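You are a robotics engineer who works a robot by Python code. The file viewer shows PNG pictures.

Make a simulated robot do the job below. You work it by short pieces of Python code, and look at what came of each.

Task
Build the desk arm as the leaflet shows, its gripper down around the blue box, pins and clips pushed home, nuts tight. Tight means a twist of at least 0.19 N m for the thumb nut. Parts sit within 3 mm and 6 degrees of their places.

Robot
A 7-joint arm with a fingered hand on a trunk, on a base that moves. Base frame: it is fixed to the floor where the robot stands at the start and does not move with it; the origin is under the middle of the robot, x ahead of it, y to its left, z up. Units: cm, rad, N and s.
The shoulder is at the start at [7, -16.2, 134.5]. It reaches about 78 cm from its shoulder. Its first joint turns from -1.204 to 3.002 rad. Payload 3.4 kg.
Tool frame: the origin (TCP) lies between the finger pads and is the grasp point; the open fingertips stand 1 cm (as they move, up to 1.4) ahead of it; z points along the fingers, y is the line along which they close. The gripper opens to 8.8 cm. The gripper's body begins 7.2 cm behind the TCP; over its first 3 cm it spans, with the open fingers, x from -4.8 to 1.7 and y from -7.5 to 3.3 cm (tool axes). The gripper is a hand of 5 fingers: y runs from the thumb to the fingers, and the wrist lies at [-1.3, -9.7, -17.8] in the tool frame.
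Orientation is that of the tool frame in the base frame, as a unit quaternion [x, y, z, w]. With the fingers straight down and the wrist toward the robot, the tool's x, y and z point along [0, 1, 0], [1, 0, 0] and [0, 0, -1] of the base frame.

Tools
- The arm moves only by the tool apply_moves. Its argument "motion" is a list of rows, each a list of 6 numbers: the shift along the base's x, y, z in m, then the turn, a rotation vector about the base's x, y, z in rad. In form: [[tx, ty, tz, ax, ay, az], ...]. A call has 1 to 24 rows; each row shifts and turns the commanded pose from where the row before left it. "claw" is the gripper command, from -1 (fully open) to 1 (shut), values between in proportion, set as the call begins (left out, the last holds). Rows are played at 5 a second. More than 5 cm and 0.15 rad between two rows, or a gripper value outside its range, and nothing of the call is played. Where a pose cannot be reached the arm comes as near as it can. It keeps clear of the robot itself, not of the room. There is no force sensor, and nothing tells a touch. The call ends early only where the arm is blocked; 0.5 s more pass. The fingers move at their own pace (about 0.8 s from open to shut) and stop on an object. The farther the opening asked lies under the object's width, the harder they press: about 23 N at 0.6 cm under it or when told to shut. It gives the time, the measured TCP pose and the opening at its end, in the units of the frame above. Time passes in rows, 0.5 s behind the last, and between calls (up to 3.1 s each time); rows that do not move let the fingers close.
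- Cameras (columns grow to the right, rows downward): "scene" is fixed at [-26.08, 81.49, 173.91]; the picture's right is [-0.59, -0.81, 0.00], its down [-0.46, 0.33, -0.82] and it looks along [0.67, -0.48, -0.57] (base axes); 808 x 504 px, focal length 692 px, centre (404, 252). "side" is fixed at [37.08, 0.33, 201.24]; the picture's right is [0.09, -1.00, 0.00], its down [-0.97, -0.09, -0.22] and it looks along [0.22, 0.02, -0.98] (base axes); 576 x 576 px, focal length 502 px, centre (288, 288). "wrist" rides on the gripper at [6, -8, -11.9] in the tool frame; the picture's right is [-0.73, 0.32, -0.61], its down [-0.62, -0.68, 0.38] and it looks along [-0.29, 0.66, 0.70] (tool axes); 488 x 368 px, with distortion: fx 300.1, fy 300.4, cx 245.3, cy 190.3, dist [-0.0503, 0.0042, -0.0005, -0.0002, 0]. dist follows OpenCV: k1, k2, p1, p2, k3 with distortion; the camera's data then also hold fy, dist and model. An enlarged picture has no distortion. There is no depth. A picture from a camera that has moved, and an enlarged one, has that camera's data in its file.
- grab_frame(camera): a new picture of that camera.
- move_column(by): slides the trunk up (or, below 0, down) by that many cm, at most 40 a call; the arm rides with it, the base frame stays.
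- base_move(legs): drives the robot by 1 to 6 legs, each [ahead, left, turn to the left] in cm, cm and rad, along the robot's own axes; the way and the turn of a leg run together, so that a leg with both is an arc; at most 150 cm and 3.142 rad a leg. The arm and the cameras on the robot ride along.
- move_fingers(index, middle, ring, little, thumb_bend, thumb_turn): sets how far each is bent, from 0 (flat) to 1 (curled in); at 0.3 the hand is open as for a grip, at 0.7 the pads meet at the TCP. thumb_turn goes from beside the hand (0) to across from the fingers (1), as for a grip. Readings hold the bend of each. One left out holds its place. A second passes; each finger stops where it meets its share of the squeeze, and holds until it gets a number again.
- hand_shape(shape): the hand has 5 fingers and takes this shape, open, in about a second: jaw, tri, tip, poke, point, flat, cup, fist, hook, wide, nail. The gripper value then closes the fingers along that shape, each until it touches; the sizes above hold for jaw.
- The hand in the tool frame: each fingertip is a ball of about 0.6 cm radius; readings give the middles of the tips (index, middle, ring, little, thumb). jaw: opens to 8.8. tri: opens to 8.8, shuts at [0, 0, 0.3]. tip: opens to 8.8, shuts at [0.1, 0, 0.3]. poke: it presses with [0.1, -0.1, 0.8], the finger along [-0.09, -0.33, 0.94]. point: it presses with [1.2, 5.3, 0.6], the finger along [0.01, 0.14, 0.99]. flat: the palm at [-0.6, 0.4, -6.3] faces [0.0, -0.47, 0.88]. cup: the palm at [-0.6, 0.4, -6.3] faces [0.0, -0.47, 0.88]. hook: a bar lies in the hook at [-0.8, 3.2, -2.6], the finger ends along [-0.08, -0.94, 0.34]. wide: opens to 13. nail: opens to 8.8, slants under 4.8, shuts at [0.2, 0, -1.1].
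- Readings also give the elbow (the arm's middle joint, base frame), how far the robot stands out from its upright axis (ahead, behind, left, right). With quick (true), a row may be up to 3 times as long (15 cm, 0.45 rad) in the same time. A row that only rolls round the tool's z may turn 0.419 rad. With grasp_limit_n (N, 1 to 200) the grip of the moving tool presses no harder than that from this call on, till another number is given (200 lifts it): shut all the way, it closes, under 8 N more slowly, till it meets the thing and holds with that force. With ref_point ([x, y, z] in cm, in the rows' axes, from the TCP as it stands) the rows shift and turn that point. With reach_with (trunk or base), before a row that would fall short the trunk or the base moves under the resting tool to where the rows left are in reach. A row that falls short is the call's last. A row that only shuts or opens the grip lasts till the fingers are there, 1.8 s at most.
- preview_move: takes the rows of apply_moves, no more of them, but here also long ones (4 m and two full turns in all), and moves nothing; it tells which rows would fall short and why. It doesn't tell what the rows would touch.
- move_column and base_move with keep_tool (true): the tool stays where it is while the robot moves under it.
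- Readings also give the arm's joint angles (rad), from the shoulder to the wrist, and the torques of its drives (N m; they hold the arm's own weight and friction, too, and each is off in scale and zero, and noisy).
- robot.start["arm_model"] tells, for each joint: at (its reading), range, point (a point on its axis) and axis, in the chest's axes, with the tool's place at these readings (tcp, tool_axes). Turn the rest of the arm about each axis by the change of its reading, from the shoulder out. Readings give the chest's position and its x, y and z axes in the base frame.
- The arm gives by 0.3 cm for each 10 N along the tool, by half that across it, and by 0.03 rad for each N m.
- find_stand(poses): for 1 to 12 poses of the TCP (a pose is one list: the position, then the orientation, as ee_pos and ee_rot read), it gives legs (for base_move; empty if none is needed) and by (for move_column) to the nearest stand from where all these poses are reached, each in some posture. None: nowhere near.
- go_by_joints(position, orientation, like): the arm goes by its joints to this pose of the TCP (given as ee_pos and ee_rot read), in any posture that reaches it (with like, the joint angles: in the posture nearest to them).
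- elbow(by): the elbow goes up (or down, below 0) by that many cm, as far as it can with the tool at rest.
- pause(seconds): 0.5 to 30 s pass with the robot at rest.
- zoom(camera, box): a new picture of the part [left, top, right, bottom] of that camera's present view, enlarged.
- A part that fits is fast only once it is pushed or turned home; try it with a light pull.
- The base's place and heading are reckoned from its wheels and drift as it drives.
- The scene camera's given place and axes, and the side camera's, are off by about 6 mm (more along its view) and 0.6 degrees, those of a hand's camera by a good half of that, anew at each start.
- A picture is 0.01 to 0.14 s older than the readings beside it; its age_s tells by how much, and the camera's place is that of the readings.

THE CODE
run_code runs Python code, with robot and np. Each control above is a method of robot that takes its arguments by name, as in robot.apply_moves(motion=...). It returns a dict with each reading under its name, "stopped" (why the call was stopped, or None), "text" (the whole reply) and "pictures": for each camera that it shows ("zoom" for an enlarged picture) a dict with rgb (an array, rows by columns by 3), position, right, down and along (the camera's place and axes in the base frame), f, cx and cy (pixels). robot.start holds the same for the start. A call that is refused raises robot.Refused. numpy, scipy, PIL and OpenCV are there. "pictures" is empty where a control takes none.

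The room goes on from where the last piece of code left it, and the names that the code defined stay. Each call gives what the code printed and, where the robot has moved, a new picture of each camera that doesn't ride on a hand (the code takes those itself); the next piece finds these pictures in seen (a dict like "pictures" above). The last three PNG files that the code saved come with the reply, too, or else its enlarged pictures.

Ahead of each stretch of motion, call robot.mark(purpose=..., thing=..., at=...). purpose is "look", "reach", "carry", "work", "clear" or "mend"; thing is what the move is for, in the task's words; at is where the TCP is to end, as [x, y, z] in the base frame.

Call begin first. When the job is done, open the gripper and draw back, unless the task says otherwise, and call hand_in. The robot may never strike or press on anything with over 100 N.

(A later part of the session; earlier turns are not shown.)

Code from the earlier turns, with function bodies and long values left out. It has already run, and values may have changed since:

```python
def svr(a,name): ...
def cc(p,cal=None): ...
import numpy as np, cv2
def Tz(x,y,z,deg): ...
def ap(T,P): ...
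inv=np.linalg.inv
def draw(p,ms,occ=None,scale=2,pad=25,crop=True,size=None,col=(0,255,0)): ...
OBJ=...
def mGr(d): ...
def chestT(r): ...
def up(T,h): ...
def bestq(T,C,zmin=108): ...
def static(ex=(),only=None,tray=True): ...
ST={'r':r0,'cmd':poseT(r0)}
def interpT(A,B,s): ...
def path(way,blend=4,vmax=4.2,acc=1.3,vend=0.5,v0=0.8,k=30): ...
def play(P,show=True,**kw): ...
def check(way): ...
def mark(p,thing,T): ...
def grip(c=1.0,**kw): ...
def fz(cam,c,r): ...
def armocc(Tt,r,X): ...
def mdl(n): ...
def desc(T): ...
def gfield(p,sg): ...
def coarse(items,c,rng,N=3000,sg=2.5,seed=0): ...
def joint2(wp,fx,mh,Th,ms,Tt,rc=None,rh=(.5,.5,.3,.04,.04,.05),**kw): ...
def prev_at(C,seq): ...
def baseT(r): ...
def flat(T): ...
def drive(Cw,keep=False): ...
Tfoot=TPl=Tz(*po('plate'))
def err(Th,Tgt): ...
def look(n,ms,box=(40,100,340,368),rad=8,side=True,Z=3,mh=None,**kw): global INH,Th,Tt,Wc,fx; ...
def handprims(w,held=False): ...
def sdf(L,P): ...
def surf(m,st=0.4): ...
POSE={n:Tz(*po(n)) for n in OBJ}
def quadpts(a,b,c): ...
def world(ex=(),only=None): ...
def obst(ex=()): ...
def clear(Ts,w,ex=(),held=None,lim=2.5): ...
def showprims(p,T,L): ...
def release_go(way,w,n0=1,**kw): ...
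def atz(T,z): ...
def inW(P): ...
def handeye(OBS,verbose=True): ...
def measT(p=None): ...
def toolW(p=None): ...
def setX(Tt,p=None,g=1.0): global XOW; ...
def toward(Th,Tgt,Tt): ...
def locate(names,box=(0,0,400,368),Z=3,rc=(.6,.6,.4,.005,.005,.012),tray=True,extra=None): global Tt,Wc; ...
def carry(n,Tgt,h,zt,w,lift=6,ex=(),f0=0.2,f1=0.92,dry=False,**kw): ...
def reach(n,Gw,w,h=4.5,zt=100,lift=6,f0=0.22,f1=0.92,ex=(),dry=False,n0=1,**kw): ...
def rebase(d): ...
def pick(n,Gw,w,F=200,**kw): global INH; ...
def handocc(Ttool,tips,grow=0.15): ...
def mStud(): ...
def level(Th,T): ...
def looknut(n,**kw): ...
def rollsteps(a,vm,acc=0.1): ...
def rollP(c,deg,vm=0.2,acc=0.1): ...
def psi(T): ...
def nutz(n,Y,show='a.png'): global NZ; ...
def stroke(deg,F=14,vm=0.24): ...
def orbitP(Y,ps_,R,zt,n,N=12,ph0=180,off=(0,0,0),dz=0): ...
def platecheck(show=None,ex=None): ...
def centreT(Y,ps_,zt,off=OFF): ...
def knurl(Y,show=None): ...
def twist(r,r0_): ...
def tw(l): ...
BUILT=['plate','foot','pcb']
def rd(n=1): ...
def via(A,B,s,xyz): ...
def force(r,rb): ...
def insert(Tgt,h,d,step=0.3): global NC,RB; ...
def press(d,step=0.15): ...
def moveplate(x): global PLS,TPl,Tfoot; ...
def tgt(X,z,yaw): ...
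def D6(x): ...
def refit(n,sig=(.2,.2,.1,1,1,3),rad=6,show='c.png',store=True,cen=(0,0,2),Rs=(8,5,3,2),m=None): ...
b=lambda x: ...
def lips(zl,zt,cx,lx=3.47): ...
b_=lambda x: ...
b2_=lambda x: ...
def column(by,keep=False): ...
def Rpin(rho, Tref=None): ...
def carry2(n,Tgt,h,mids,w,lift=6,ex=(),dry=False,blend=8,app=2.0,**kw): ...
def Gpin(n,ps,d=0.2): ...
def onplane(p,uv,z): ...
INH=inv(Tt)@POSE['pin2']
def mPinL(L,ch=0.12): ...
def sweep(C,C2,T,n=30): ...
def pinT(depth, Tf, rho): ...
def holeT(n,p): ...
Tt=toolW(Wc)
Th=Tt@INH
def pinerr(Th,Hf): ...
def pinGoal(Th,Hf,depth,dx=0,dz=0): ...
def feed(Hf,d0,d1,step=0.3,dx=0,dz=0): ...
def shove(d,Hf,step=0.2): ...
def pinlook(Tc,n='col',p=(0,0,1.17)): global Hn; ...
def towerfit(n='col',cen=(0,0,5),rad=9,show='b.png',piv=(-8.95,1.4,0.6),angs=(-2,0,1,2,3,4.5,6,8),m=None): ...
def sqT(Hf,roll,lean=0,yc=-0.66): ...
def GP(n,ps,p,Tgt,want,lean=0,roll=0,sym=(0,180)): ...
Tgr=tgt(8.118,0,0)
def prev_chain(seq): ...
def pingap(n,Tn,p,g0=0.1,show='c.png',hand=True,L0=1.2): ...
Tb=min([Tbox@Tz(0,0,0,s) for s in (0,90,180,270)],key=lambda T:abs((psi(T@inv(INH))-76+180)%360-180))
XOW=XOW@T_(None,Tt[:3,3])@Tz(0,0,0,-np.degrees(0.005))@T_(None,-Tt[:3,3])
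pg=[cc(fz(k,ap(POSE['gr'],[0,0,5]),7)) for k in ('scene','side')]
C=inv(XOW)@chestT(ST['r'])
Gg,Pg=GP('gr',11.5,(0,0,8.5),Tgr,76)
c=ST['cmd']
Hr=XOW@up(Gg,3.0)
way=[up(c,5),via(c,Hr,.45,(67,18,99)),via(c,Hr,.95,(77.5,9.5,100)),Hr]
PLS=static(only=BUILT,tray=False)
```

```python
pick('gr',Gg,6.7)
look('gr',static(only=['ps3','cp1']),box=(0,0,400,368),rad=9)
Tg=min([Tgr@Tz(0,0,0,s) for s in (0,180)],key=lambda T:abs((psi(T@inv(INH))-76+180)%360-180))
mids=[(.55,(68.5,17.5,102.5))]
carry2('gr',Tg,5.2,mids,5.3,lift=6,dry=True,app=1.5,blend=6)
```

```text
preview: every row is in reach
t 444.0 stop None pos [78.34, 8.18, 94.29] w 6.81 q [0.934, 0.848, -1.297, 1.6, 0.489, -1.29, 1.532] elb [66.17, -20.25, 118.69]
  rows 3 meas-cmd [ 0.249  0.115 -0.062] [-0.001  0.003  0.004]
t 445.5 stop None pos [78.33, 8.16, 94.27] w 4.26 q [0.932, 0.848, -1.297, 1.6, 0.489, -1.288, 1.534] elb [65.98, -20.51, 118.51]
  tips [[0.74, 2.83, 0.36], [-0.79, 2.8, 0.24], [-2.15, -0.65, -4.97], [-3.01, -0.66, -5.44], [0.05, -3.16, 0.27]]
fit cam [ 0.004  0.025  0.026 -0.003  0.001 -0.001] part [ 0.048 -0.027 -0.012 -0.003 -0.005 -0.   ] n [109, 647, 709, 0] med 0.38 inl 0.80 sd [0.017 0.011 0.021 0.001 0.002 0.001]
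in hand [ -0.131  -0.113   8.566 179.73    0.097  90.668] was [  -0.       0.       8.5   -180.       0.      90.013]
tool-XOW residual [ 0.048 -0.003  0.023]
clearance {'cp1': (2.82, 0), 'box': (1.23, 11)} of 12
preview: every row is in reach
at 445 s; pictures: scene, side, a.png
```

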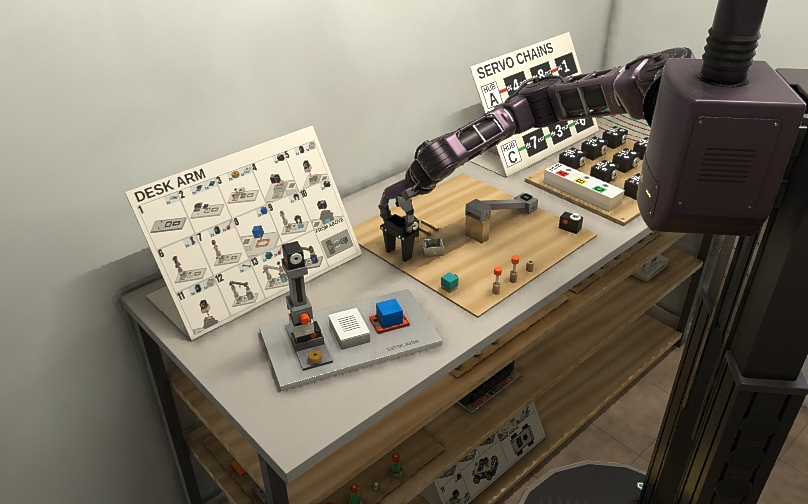

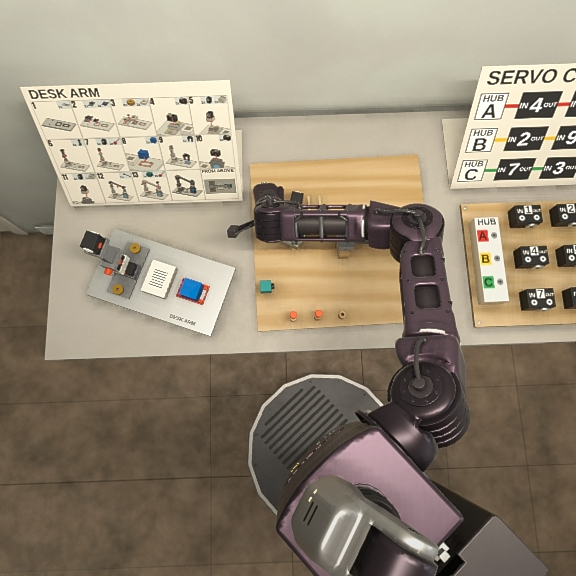

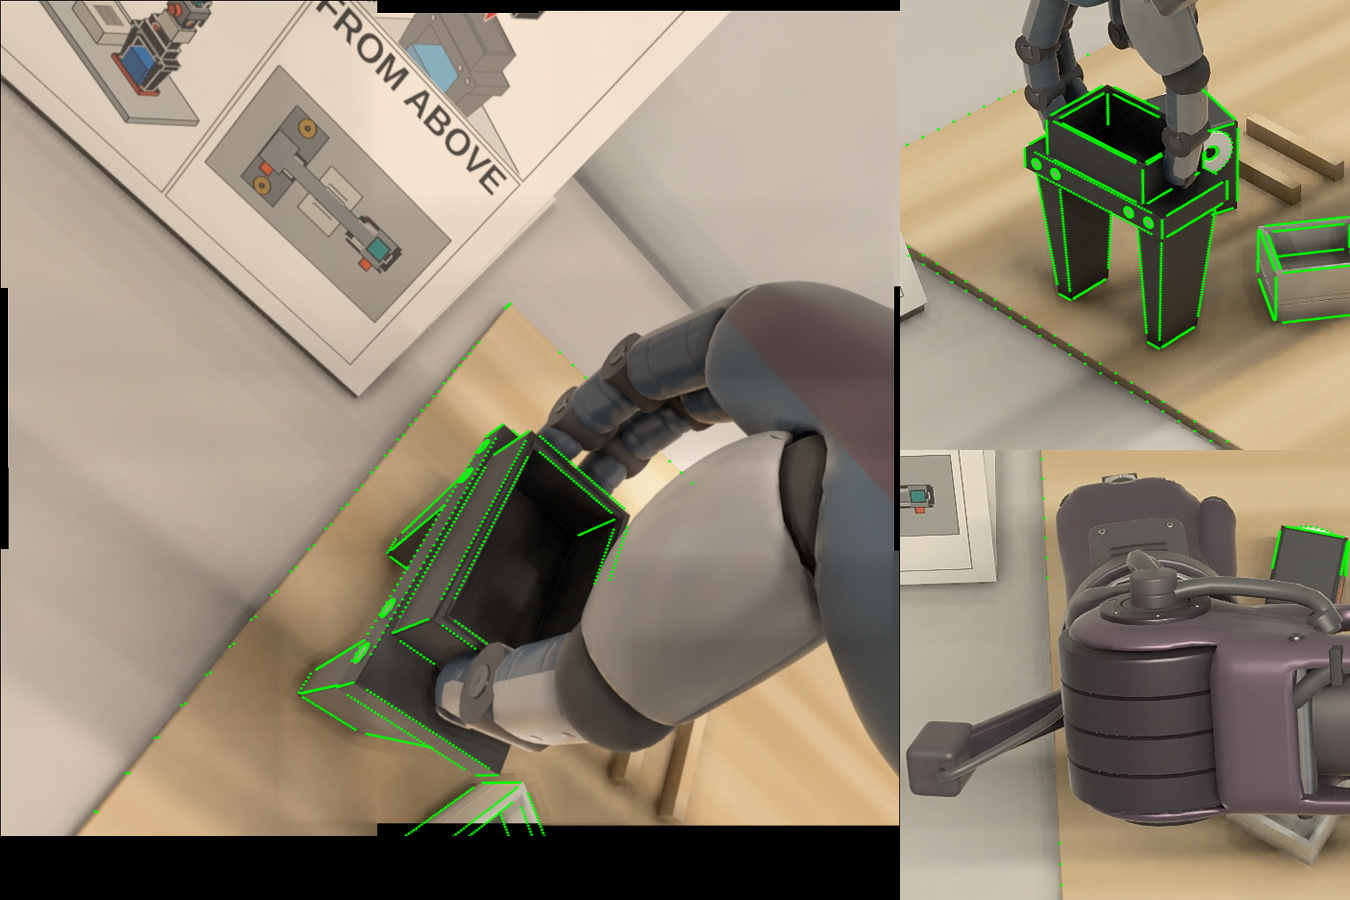

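```python
carry2('gr',Tg,5.3,mids,5.3,lift=6,app=1.5,blend=6)
look('gr',PLS,box=(0,0,400,368),rad=10);err(Th,Tg)
```

```text
clearance {'cp1': (2.82, 0), 'box': (1.33, 11)} of 12
preview: every row is in reach
t 448.3 stop None pos [60.37, 23.77, 100.32] w 4.05 q [1.206, 0.602, -1.515, 1.712, 0.824, -0.956, 0.77] elb [66.32, -11.02, 121.54]
  rows 12 meas-cmd [ 0.279  0.135 -0.01 ] [-0.001  0.004  0.002]
fit cam [-0.015  0.008  0.02  -0.001 -0.001 -0.001] part [-0.004 -0.022 -0.04  -0.003  0.003  0.001] n [1997, 649, 668, 298] med 0.34 inl 0.81 sd [0.009 0.007 0.01  0.001 0.001 0.001]
in hand [ -0.249  -0.204   8.618 179.101  -0.57   89.635] was [ -0.131  -0.113   8.566 179.73    0.097  90.668]
tool-XOW residual [-0.008  0.001 -0.007]
error in target frame (cm,deg) [ 0.121 -0.336  5.127 -0.552  0.727  1.114]
at 448 s; pictures: scene, side, a.png
```

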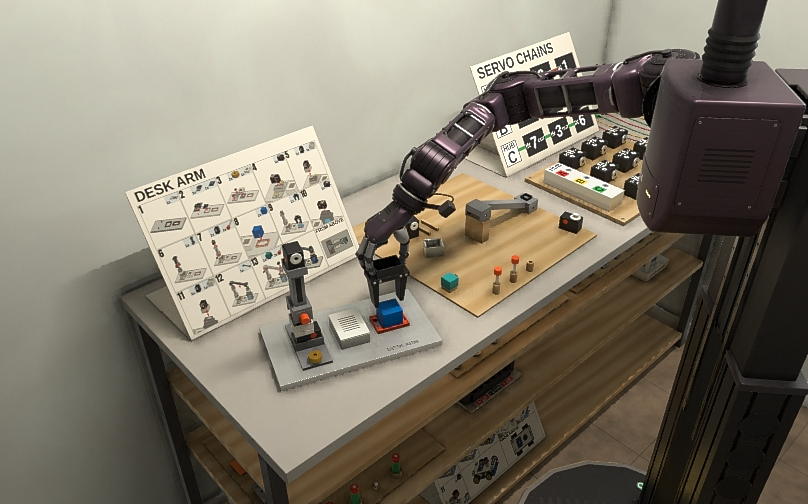

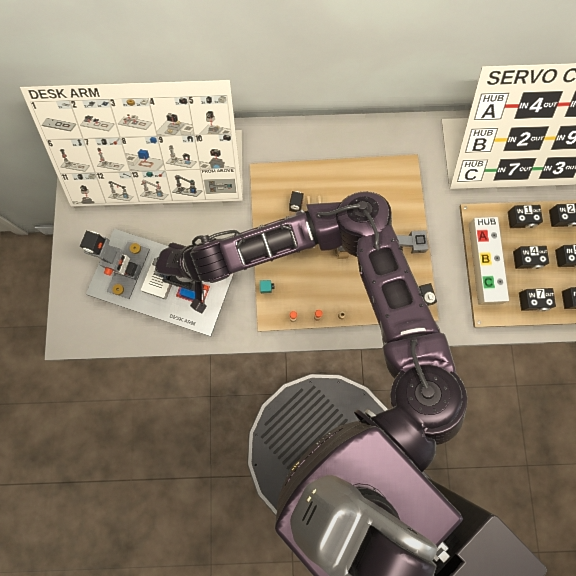

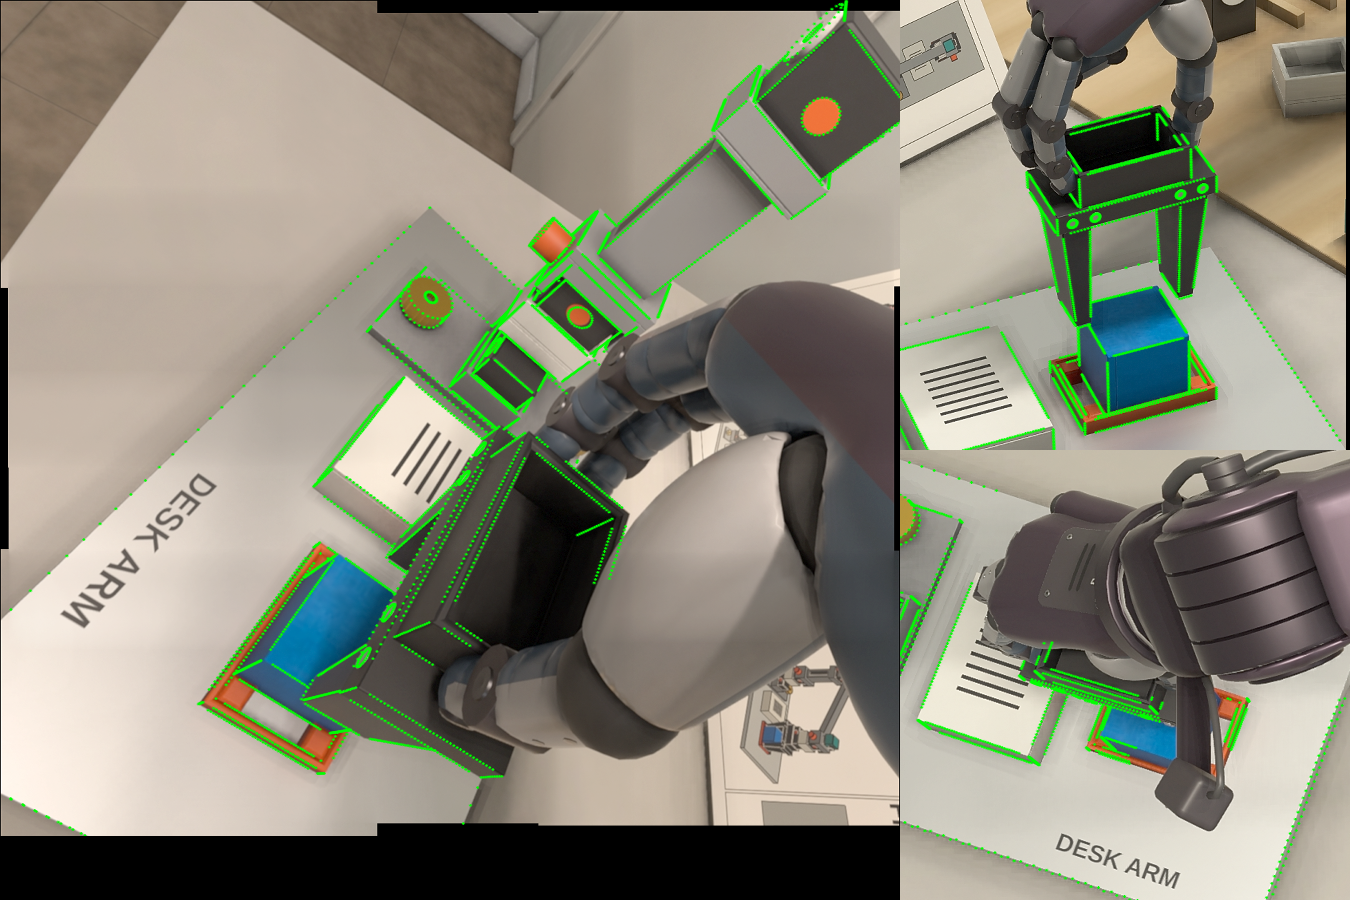

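```python
N=toward(Th,Tg@Tz(0,0,0,0),Tt);mark('work','gripper',N);RB=ST['r']
r=play([interpT(ST['cmd'],up(N,4.6),.7)]+[up(N,h) for h in (4.5,4.1,3.6,3.0,2.4,1.85,1.45,1.3)]);force(r,RB)
look('gr',PLS,box=(0,0,400,368),rad=10);err(Th,Tg)
```

```text
t 450.4 stop None pos [60.13, 23.48, 96.32] w 4.05 q [1.119, 0.586, -1.52, 1.665, 0.726, -0.894, 0.805] elb [65.55, -11.14, 119.59]
  rows 9 meas-cmd [ 0.334 -0.002 -0.186] [-0.005  0.002  0.005]
force on things (N) [-0.5 -1.   0.6] moment [ 0.02 -0.03 -0.01]
fit cam [-0.025  0.002  0.021 -0.001 -0.001 -0.001] part [ 0.016 -0.007 -0.02  -0.002 -0.001  0.002] n [1743, 613, 582, 291] med 0.36 inl 0.82 sd [0.01  0.008 0.012 0.001 0.001 0.001]
in hand [ -0.25   -0.204   8.616 179.089  -0.609  89.704] was [ -0.249  -0.204   8.618 179.101  -0.57   89.635]
tool-XOW residual [-0.033  0.074  0.073]
error in target frame (cm,deg) [-0.102 -0.121  1.309 -0.122  0.208  0.046]
at 450 s; pictures: scene, side, a.png
```

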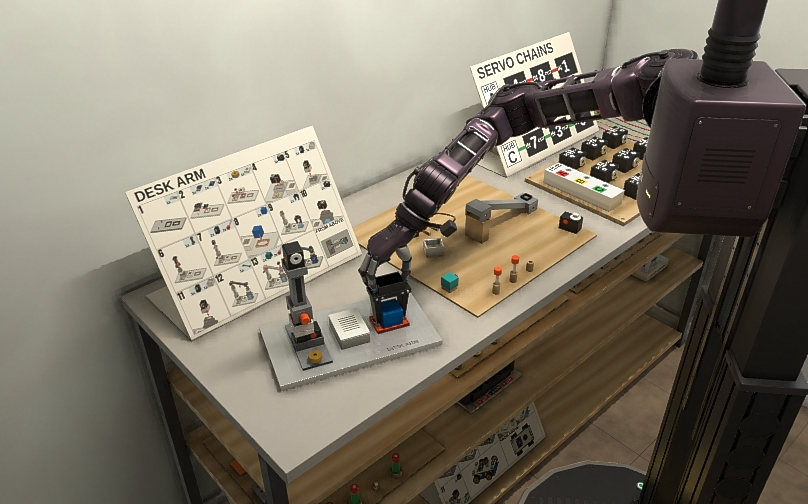

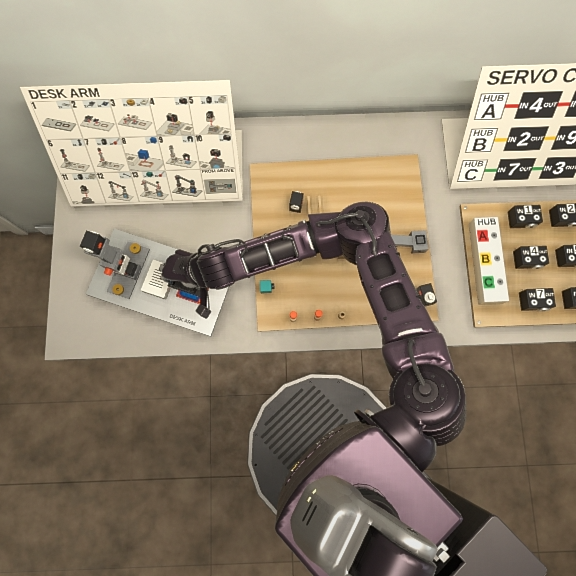

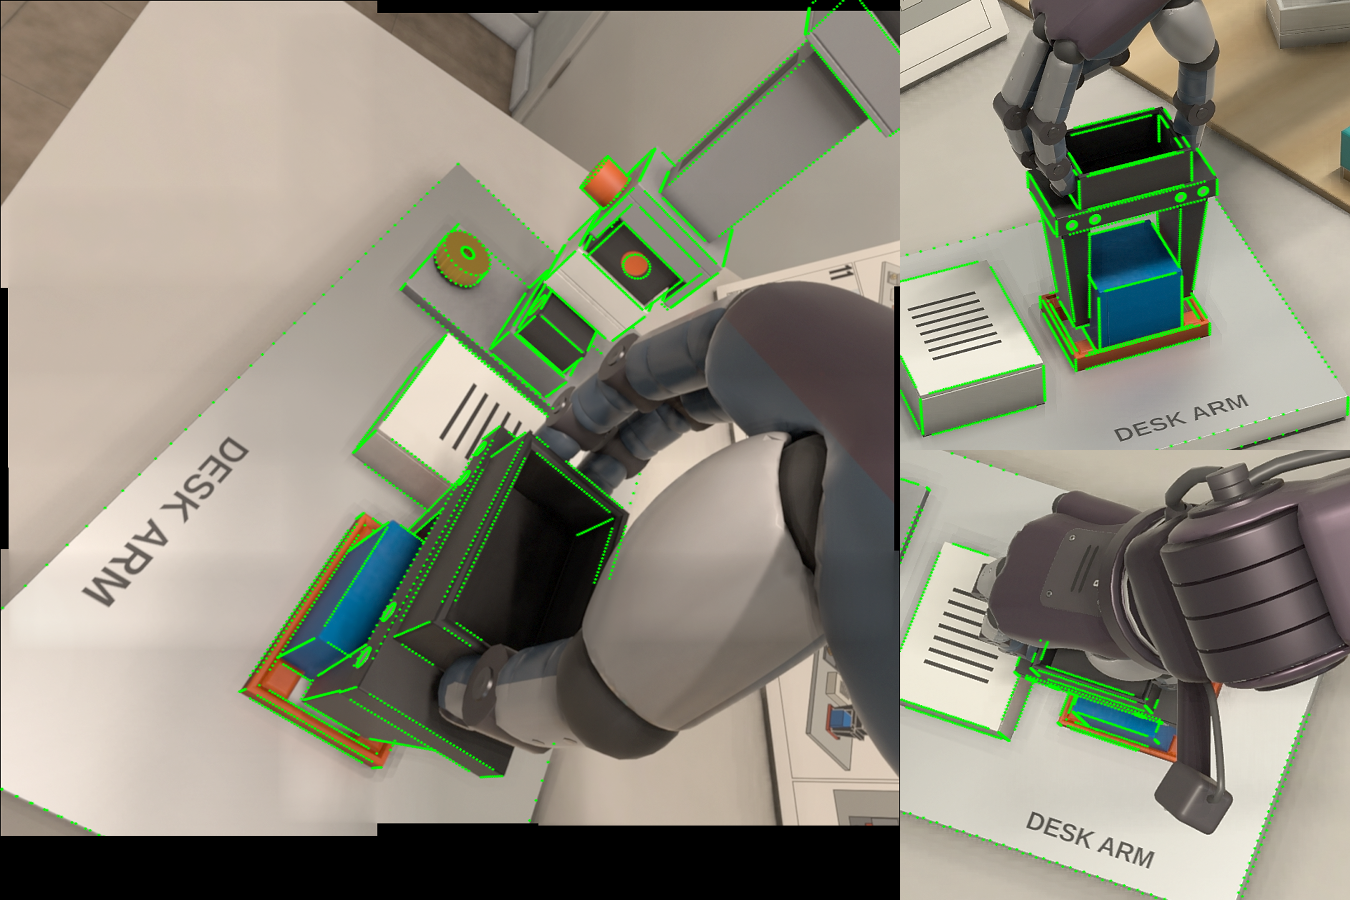

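```python
insert(Tg,1.05,0.2,step=0.26)
look('gr',PLS,box=(0,0,400,368),rad=10);err(Th,Tg)
```

```text
t 452.1 stop None pos [59.99, 23.47, 94.94] w 4.06 q [1.086, 0.578, -1.518, 1.637, 0.691, -0.859, 0.81] elb [65.03, -11.43, 118.49]
  rows 7 meas-cmd [ 0.276 -0.106 -0.059] [0.005 0.005 0.004]
force on things (N) [-0.5 -1.  -3.7] moment [-0.04 -0.01  0.03]
fit cam [-0.018  0.005  0.014 -0.    -0.001 -0.   ] part [-0.    -0.016 -0.026 -0.004  0.002 -0.   ] n [1638, 574, 591, 295] med 0.37 inl 0.79 sd [0.011 0.011 0.013 0.001 0.001 0.001]
in hand [ -0.35   -0.294   8.587 178.558  -1.271  89.478] was [ -0.25   -0.204   8.616 179.089  -0.609  89.704]
tool-XOW residual [-0.03   0.148  0.102]
error in target frame (cm,deg) [-0.029  0.005  0.02  -0.371  0.182  0.239]
at 452 s; pictures: scene, side, a.png
```

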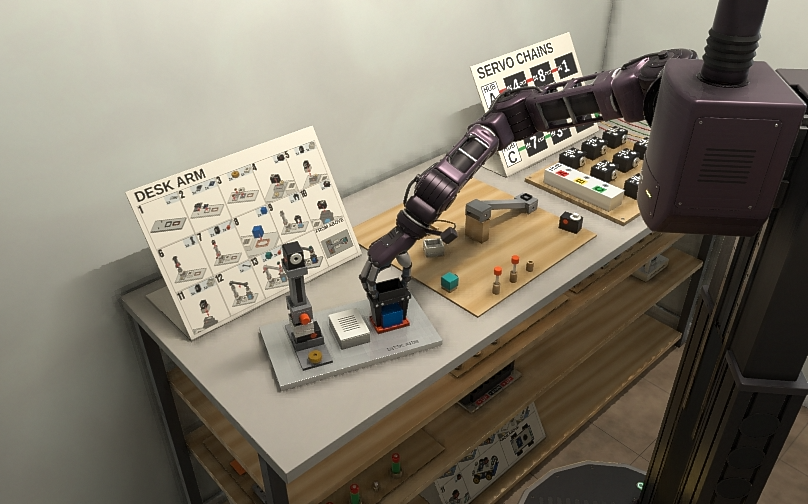

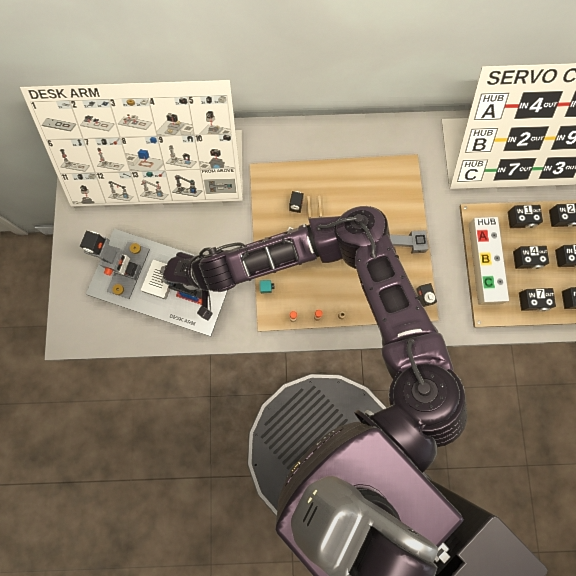

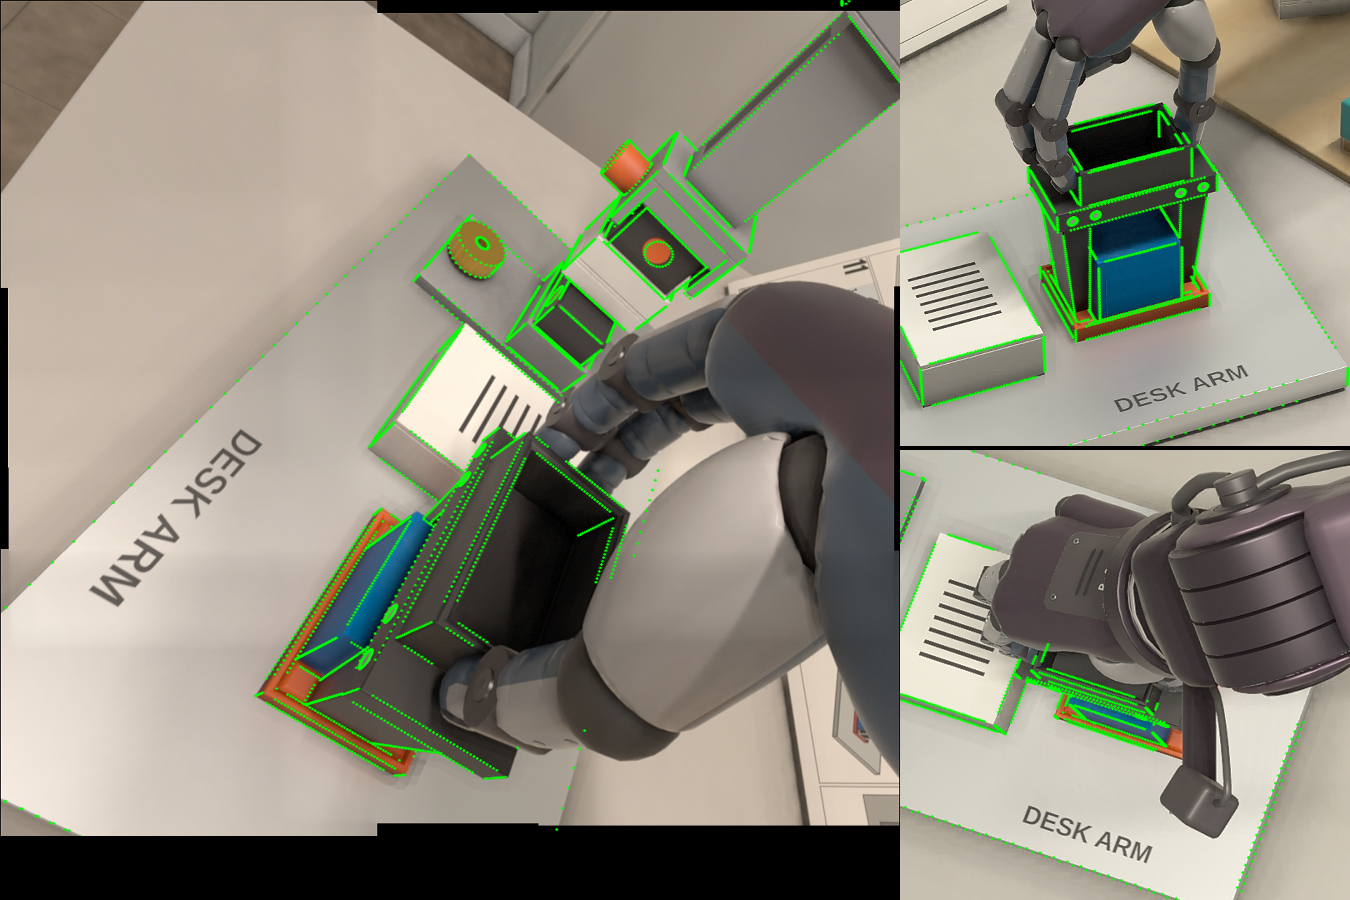

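```python
POSE['gr']=Tg@Tz(-0.02,0,0.01,0.2);BUILT.append('gr');PLS=static(only=BUILT,tray=False)
C=inv(XOW)@chestT(ST['r'])
ThB=TPl@Tz(*ap(inv(TPl),POSE['gr'][:3,3])[:2],7.19,0.2)
for lean,roll in ((0,0),(-8,0),(0,12),(0,-12)):
    Gh,Ph=GP('hsB',19.2,(0,0,3.05),ThB,76,lean,roll,(0,))
    print(lean,roll,psi(Ph),bestq(Gh,C)[:2],bestq(up(Gh,8),C)[0],bestq(Ph,C)[0])
    c=ST['cmd'];Hr=XOW@up(Gh,3.8)
    way=[up(c,4.5),via(c,Hr,.5,(70,-3,101)),via(c,Hr,.95,(64.5,-28,97)),Hr]
    clear(inW(path([c]+way,7,4.4,1.3,.6)),6.7,[],lim=3)
    check(way+[XOW@T for T in (Gh,up(Gh,8),via(Gh,Ph,.5,(70,-3,102)),up(Ph,5),Ph)])
clear([up(Gh,h) for h in np.arange(0,8,.5)],6.0,['hsB'],lim=4);clear([up(Ph,h) for h in np.arange(0,8,.5)],6.0,['hsB'],lim=4)
```

```text
0 0 76.73235059041755 (np.float64(0.4106153029790973), array([-0.614,  1.683, -1.022,  2.103,  2.4  ,  0.985, -0.402])) 0.18444956843048343 0.646983369132744
clearance {'gr': (0.59, 0), 'hsB': (2.56, 17)} of 18
preview: every row is in reach
-8 0 76.73235059041755 (np.float64(0.41338006563258345), array([ 0.222,  1.715, -1.696,  2.1  , -0.553, -0.709,  2.527])) 0.20103483936595756 0.6288225229394091
clearance {'gr': (0.59, 0), 'hsB': (2.41, 17)} of 18
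preview: every row is in reach
0 12 76.73235059041755 (np.float64(0.5333718391153883), array([ 0.083,  1.671, -1.722,  1.98 ,  2.061,  0.849, -0.045])) 0.3115325399414153 0.8013948528837527
clearance {'gr': (0.59, 0), 'hsB': (2.56, 17)} of 18
preview: every row is in reach
0 -12 76.73235059041755 (np.float64(0.2981218536683157), array([-0.099,  1.617, -1.419,  2.187, -0.465, -1.116,  2.324])) 0.08692367065391116 0.4903743595275838
clearance {'gr': (0.59, 0), 'hsB': (2.56, 17)} of 18
preview: every row is in reach
clearance {} of 16
clearance {'gr': (0.57, 0)} of 16
at 452 s; pictures: scene, side
```

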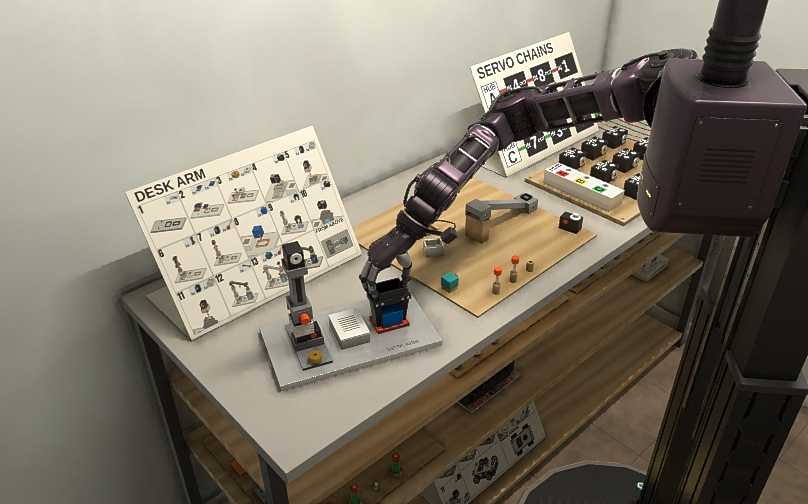

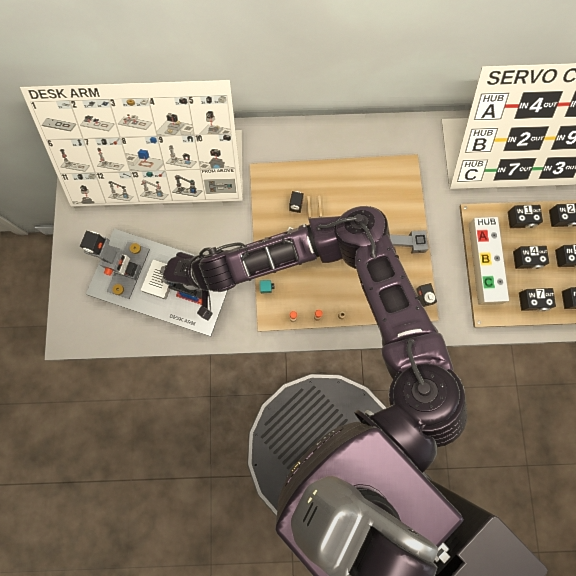

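```python
Gh,Ph=GP('hsB',19.2,(0,0,3.05),ThB,76,0,9,(0,))
c=ST['cmd'];Hr=XOW@up(Gh,3.8)
way=[up(c,4.5),via(c,Hr,.5,(70,-3,101)),via(c,Hr,.95,(64.5,-28,97)),Hr]
mark('reach','gripper servo',XOW@Gh)
release_go(way,6.6,2,blend=7)
locate(['hsB','fa'])
refit('gr',sig=(.2,.2,.1,1,1,3),show='b.png',cen=(0,0,5),rad=8);PLS=static(only=BUILT,tray=False)
```

```text
preview: every row is in reach
t 457.5 stop None pos [63.13, -30.43, 92.25] w 6.67 q [1.367, 2.131, -2.505, 2.133, -0.571, -0.37, 2.185] elb [47.45, -48.87, 131.84]
  rows 19 meas-cmd [ 0.183  0.079 -0.226] [ 0.003 -0.004  0.002]
fit cam [-0.002  0.001  0.006 -0.     0.    -0.001] part [0. 0. 0. 0. 0. 0.] n [552] med 0.27 inl 0.96 sd [0. 0. 0. 0. 0. 0.]
tool [ 63.42  -29.295  92.454 179.771  -9.151 109.32 ] resid [-0.004 -0.016  0.041 -0.023  0.065  0.003]
gr shift [ 0.013  0.043  0.004  0.17   0.162 -0.065] sd [0.011 0.015 0.008 0.115 0.088 0.107] [772, 672] 0.79 in plate [   8.125   -0.043    0.014    0.17     0.162 -179.865]
at 458 s; pictures: scene, side, a.png, b.png
```

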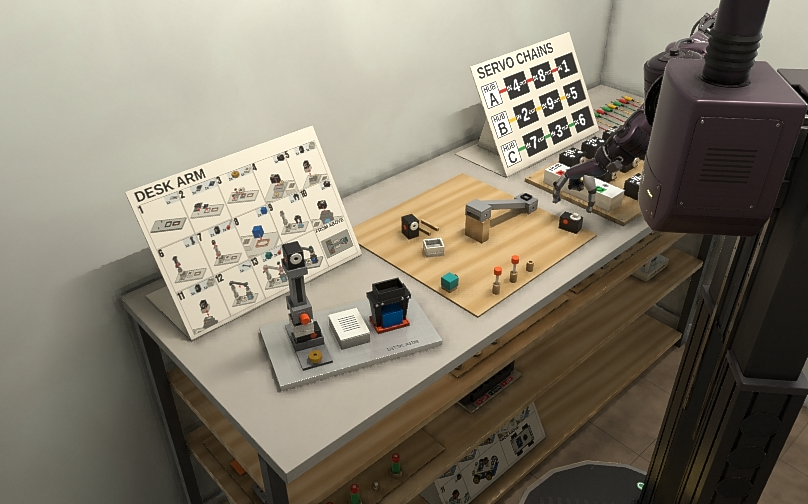

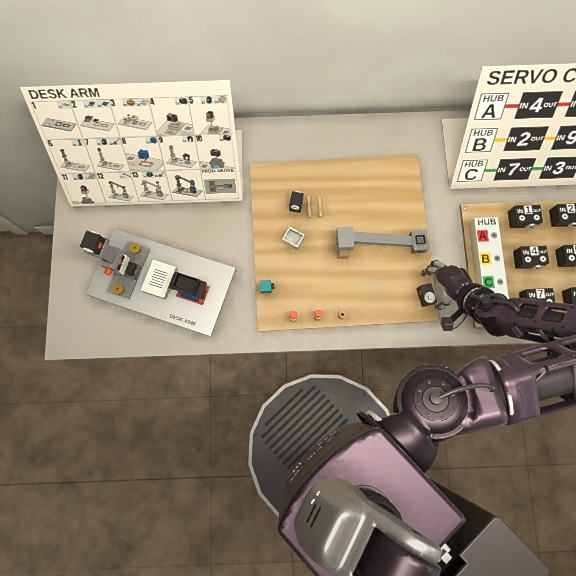

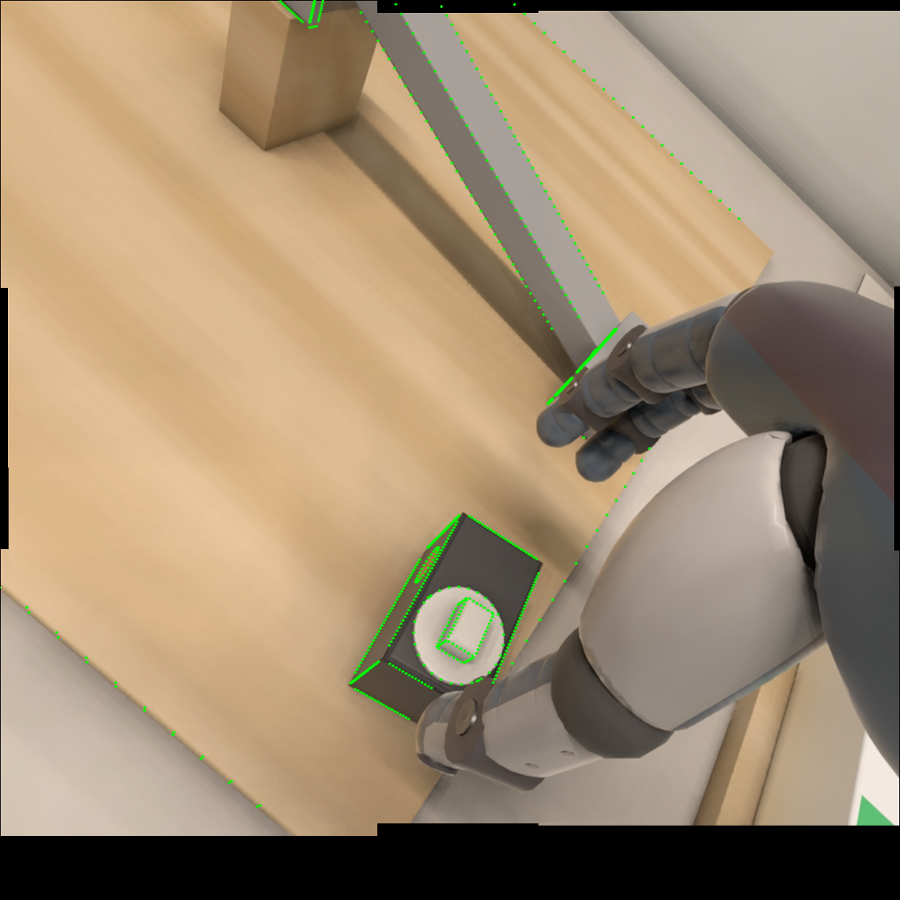

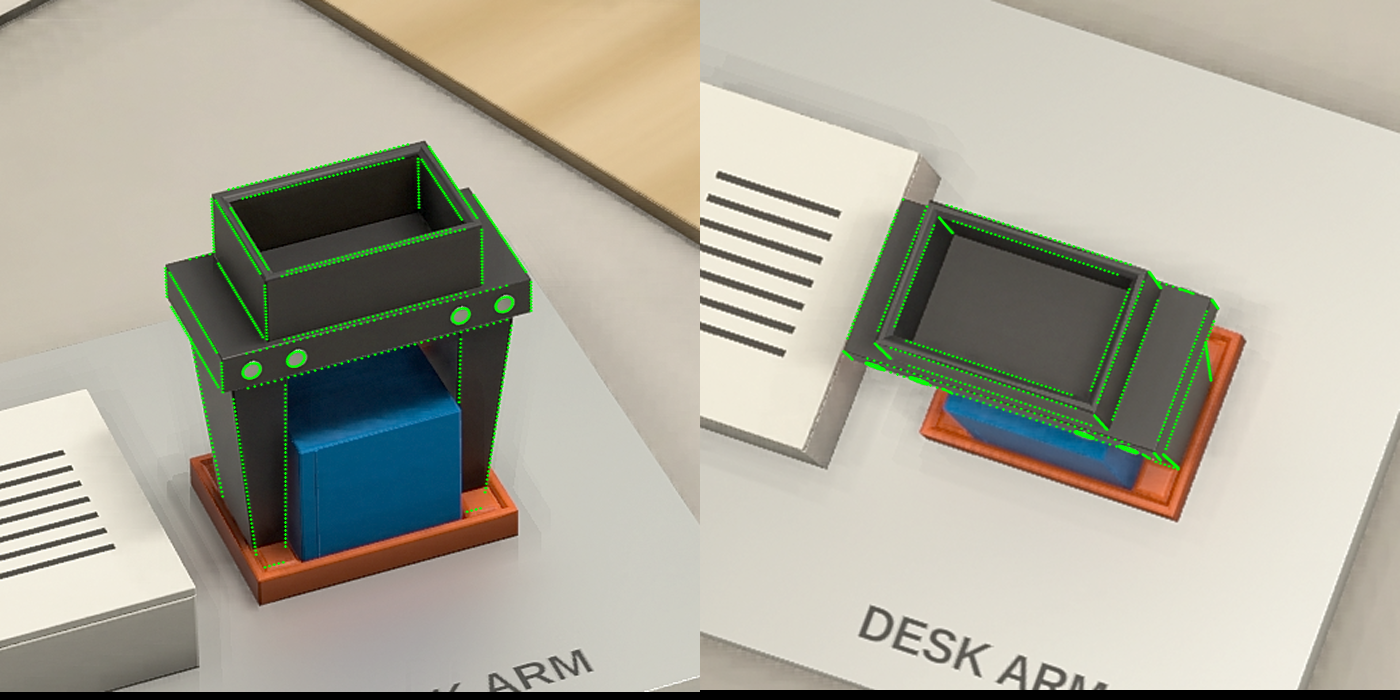

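```python
pick('hsB',Gh,6.0)
look('hsB',static(only=['fa']),box=(0,0,400,368))
ThB=POSE['gr']@Tz(0,0,7.18,180);print(desc(inv(TPl)@ThB))
mids=[(.15,(66,-24,98)),(.55,(69,0,102)),(.95,(60.5,22,103))]
carry2('hsB',ThB,3.0,mids,4.6,lift=5,dry=True,app=1.8,blend=7)
```

```text
preview: every row is in reach
t 458.8 stop None pos [63.05, -30.55, 88.57] w 6.35 q [1.096, 1.785, -2.557, 2.025, -0.944, -0.679, 2.789] elb [56.52, -44.21, 131.49]
  rows 4 meas-cmd [ 0.328 -0.012 -0.232] [0.004 0.003 0.001]
t 460.3 stop None pos [63.05, -30.53, 88.56] w 4.12 q [1.098, 1.785, -2.555, 2.026, -0.939, -0.677, 2.784] elb [56.52, -44.21, 131.49]
  tips [[0.63, 2.34, 0.37], [-0.61, 2.27, 0.3], [-2.13, -0.62, -4.66], [-3.04, -0.69, -5.19], [0.03, -3.1, 0.24]]
fit cam [-0.038  0.053  0.017 -0.001 -0.    -0.004] part [-0.013 -0.012  0.094 -0.008 -0.008 -0.   ] n [344, 232, 241, 253] med 0.42 inl 0.88 sd [0.017 0.008 0.024 0.003 0.003 0.002]
in hand [  -0.393   -0.413    2.989 -170.915   -0.129  -90.444] was [  -0.477    0.       3.012 -171.       0.003  -90.021]
tool-XOW residual [-0.13  -0.027  0.071]
[ 8.104 -0.022  7.194 -0.17  -0.162  0.135]
clearance {'fa': (3.2, 6), 'gr': (1.22, 17)} of 18
preview: every row is in reach
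at 460 s; pictures: scene, side, a.png
```

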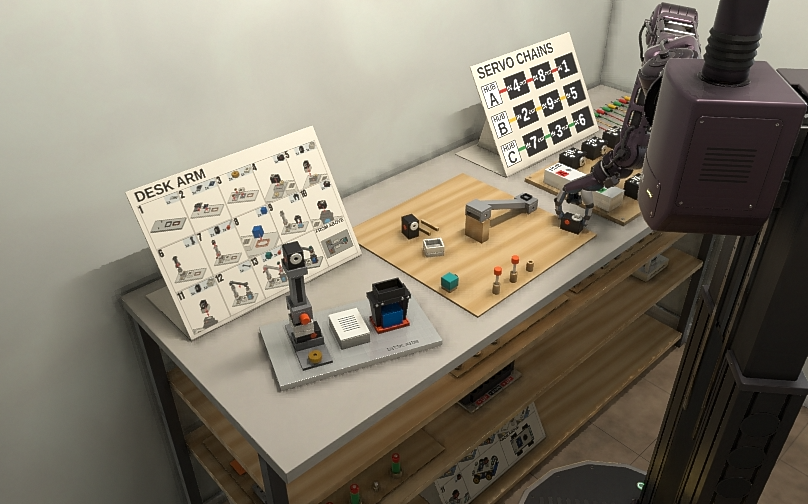

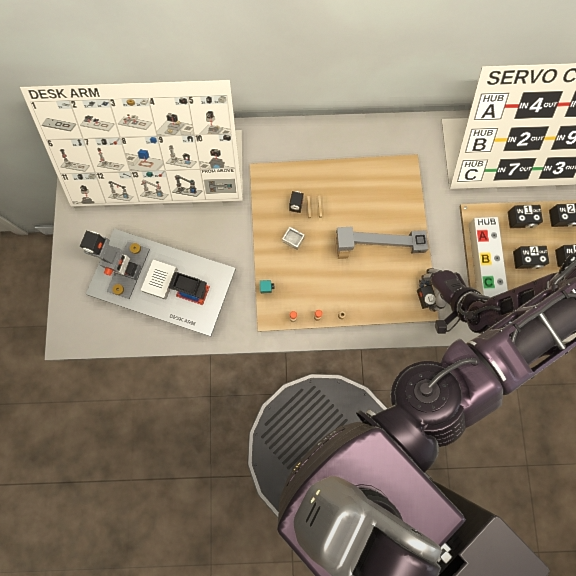

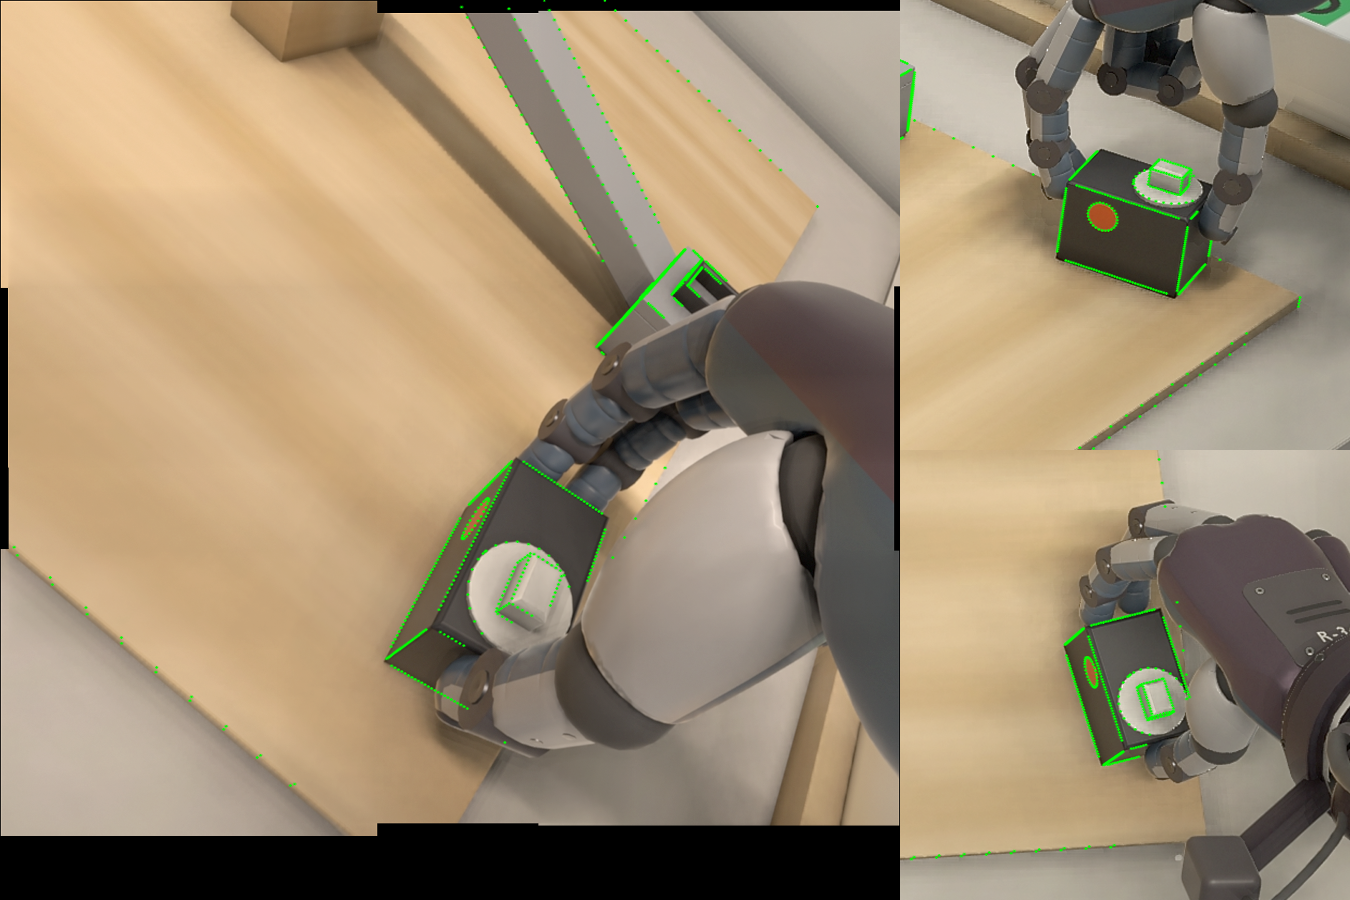

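```python
ThB=TPl@Tz(8.115,-0.03,7.19,0.13)
carry2('hsB',ThB,3.1,mids,4.6,lift=5,app=1.8,blend=7)
look('hsB',PLS,box=(0,0,400,368));err(Th,ThB)
```

```text
clearance {'fa': (3.2, 6), 'gr': (1.3, 17)} of 18
preview: every row is in reach
t 465.0 stop None pos [60.58, 23.78, 99.58] w 3.19 q [0.897, 0.559, -1.058, 1.641, 0.88, -1.059, 0.49] elb [63.64, -12.76, 115.07]
  rows 18 meas-cmd [ 0.271 -0.109 -0.186] [ 0.001  0.005 -0.002]
fit cam [-0.02  -0.02   0.045 -0.    -0.    -0.   ] part [ 0.02   0.048 -0.038  0.008 -0.002  0.002] n [2334, 228, 193, 165] med 0.34 inl 0.86 sd [0.008 0.01  0.012 0.003 0.003 0.003]
in hand [  -0.511   -0.321    3.017 -171.045   -0.128  -90.966] was [  -0.393   -0.413    2.989 -170.915   -0.129  -90.444]
tool-XOW residual [0.098 0.103 0.054]
error in target frame (cm,deg) [-0.191  0.432  2.948 -0.294 -0.051  0.221]
at 465 s; pictures: scene, side, a.png
```

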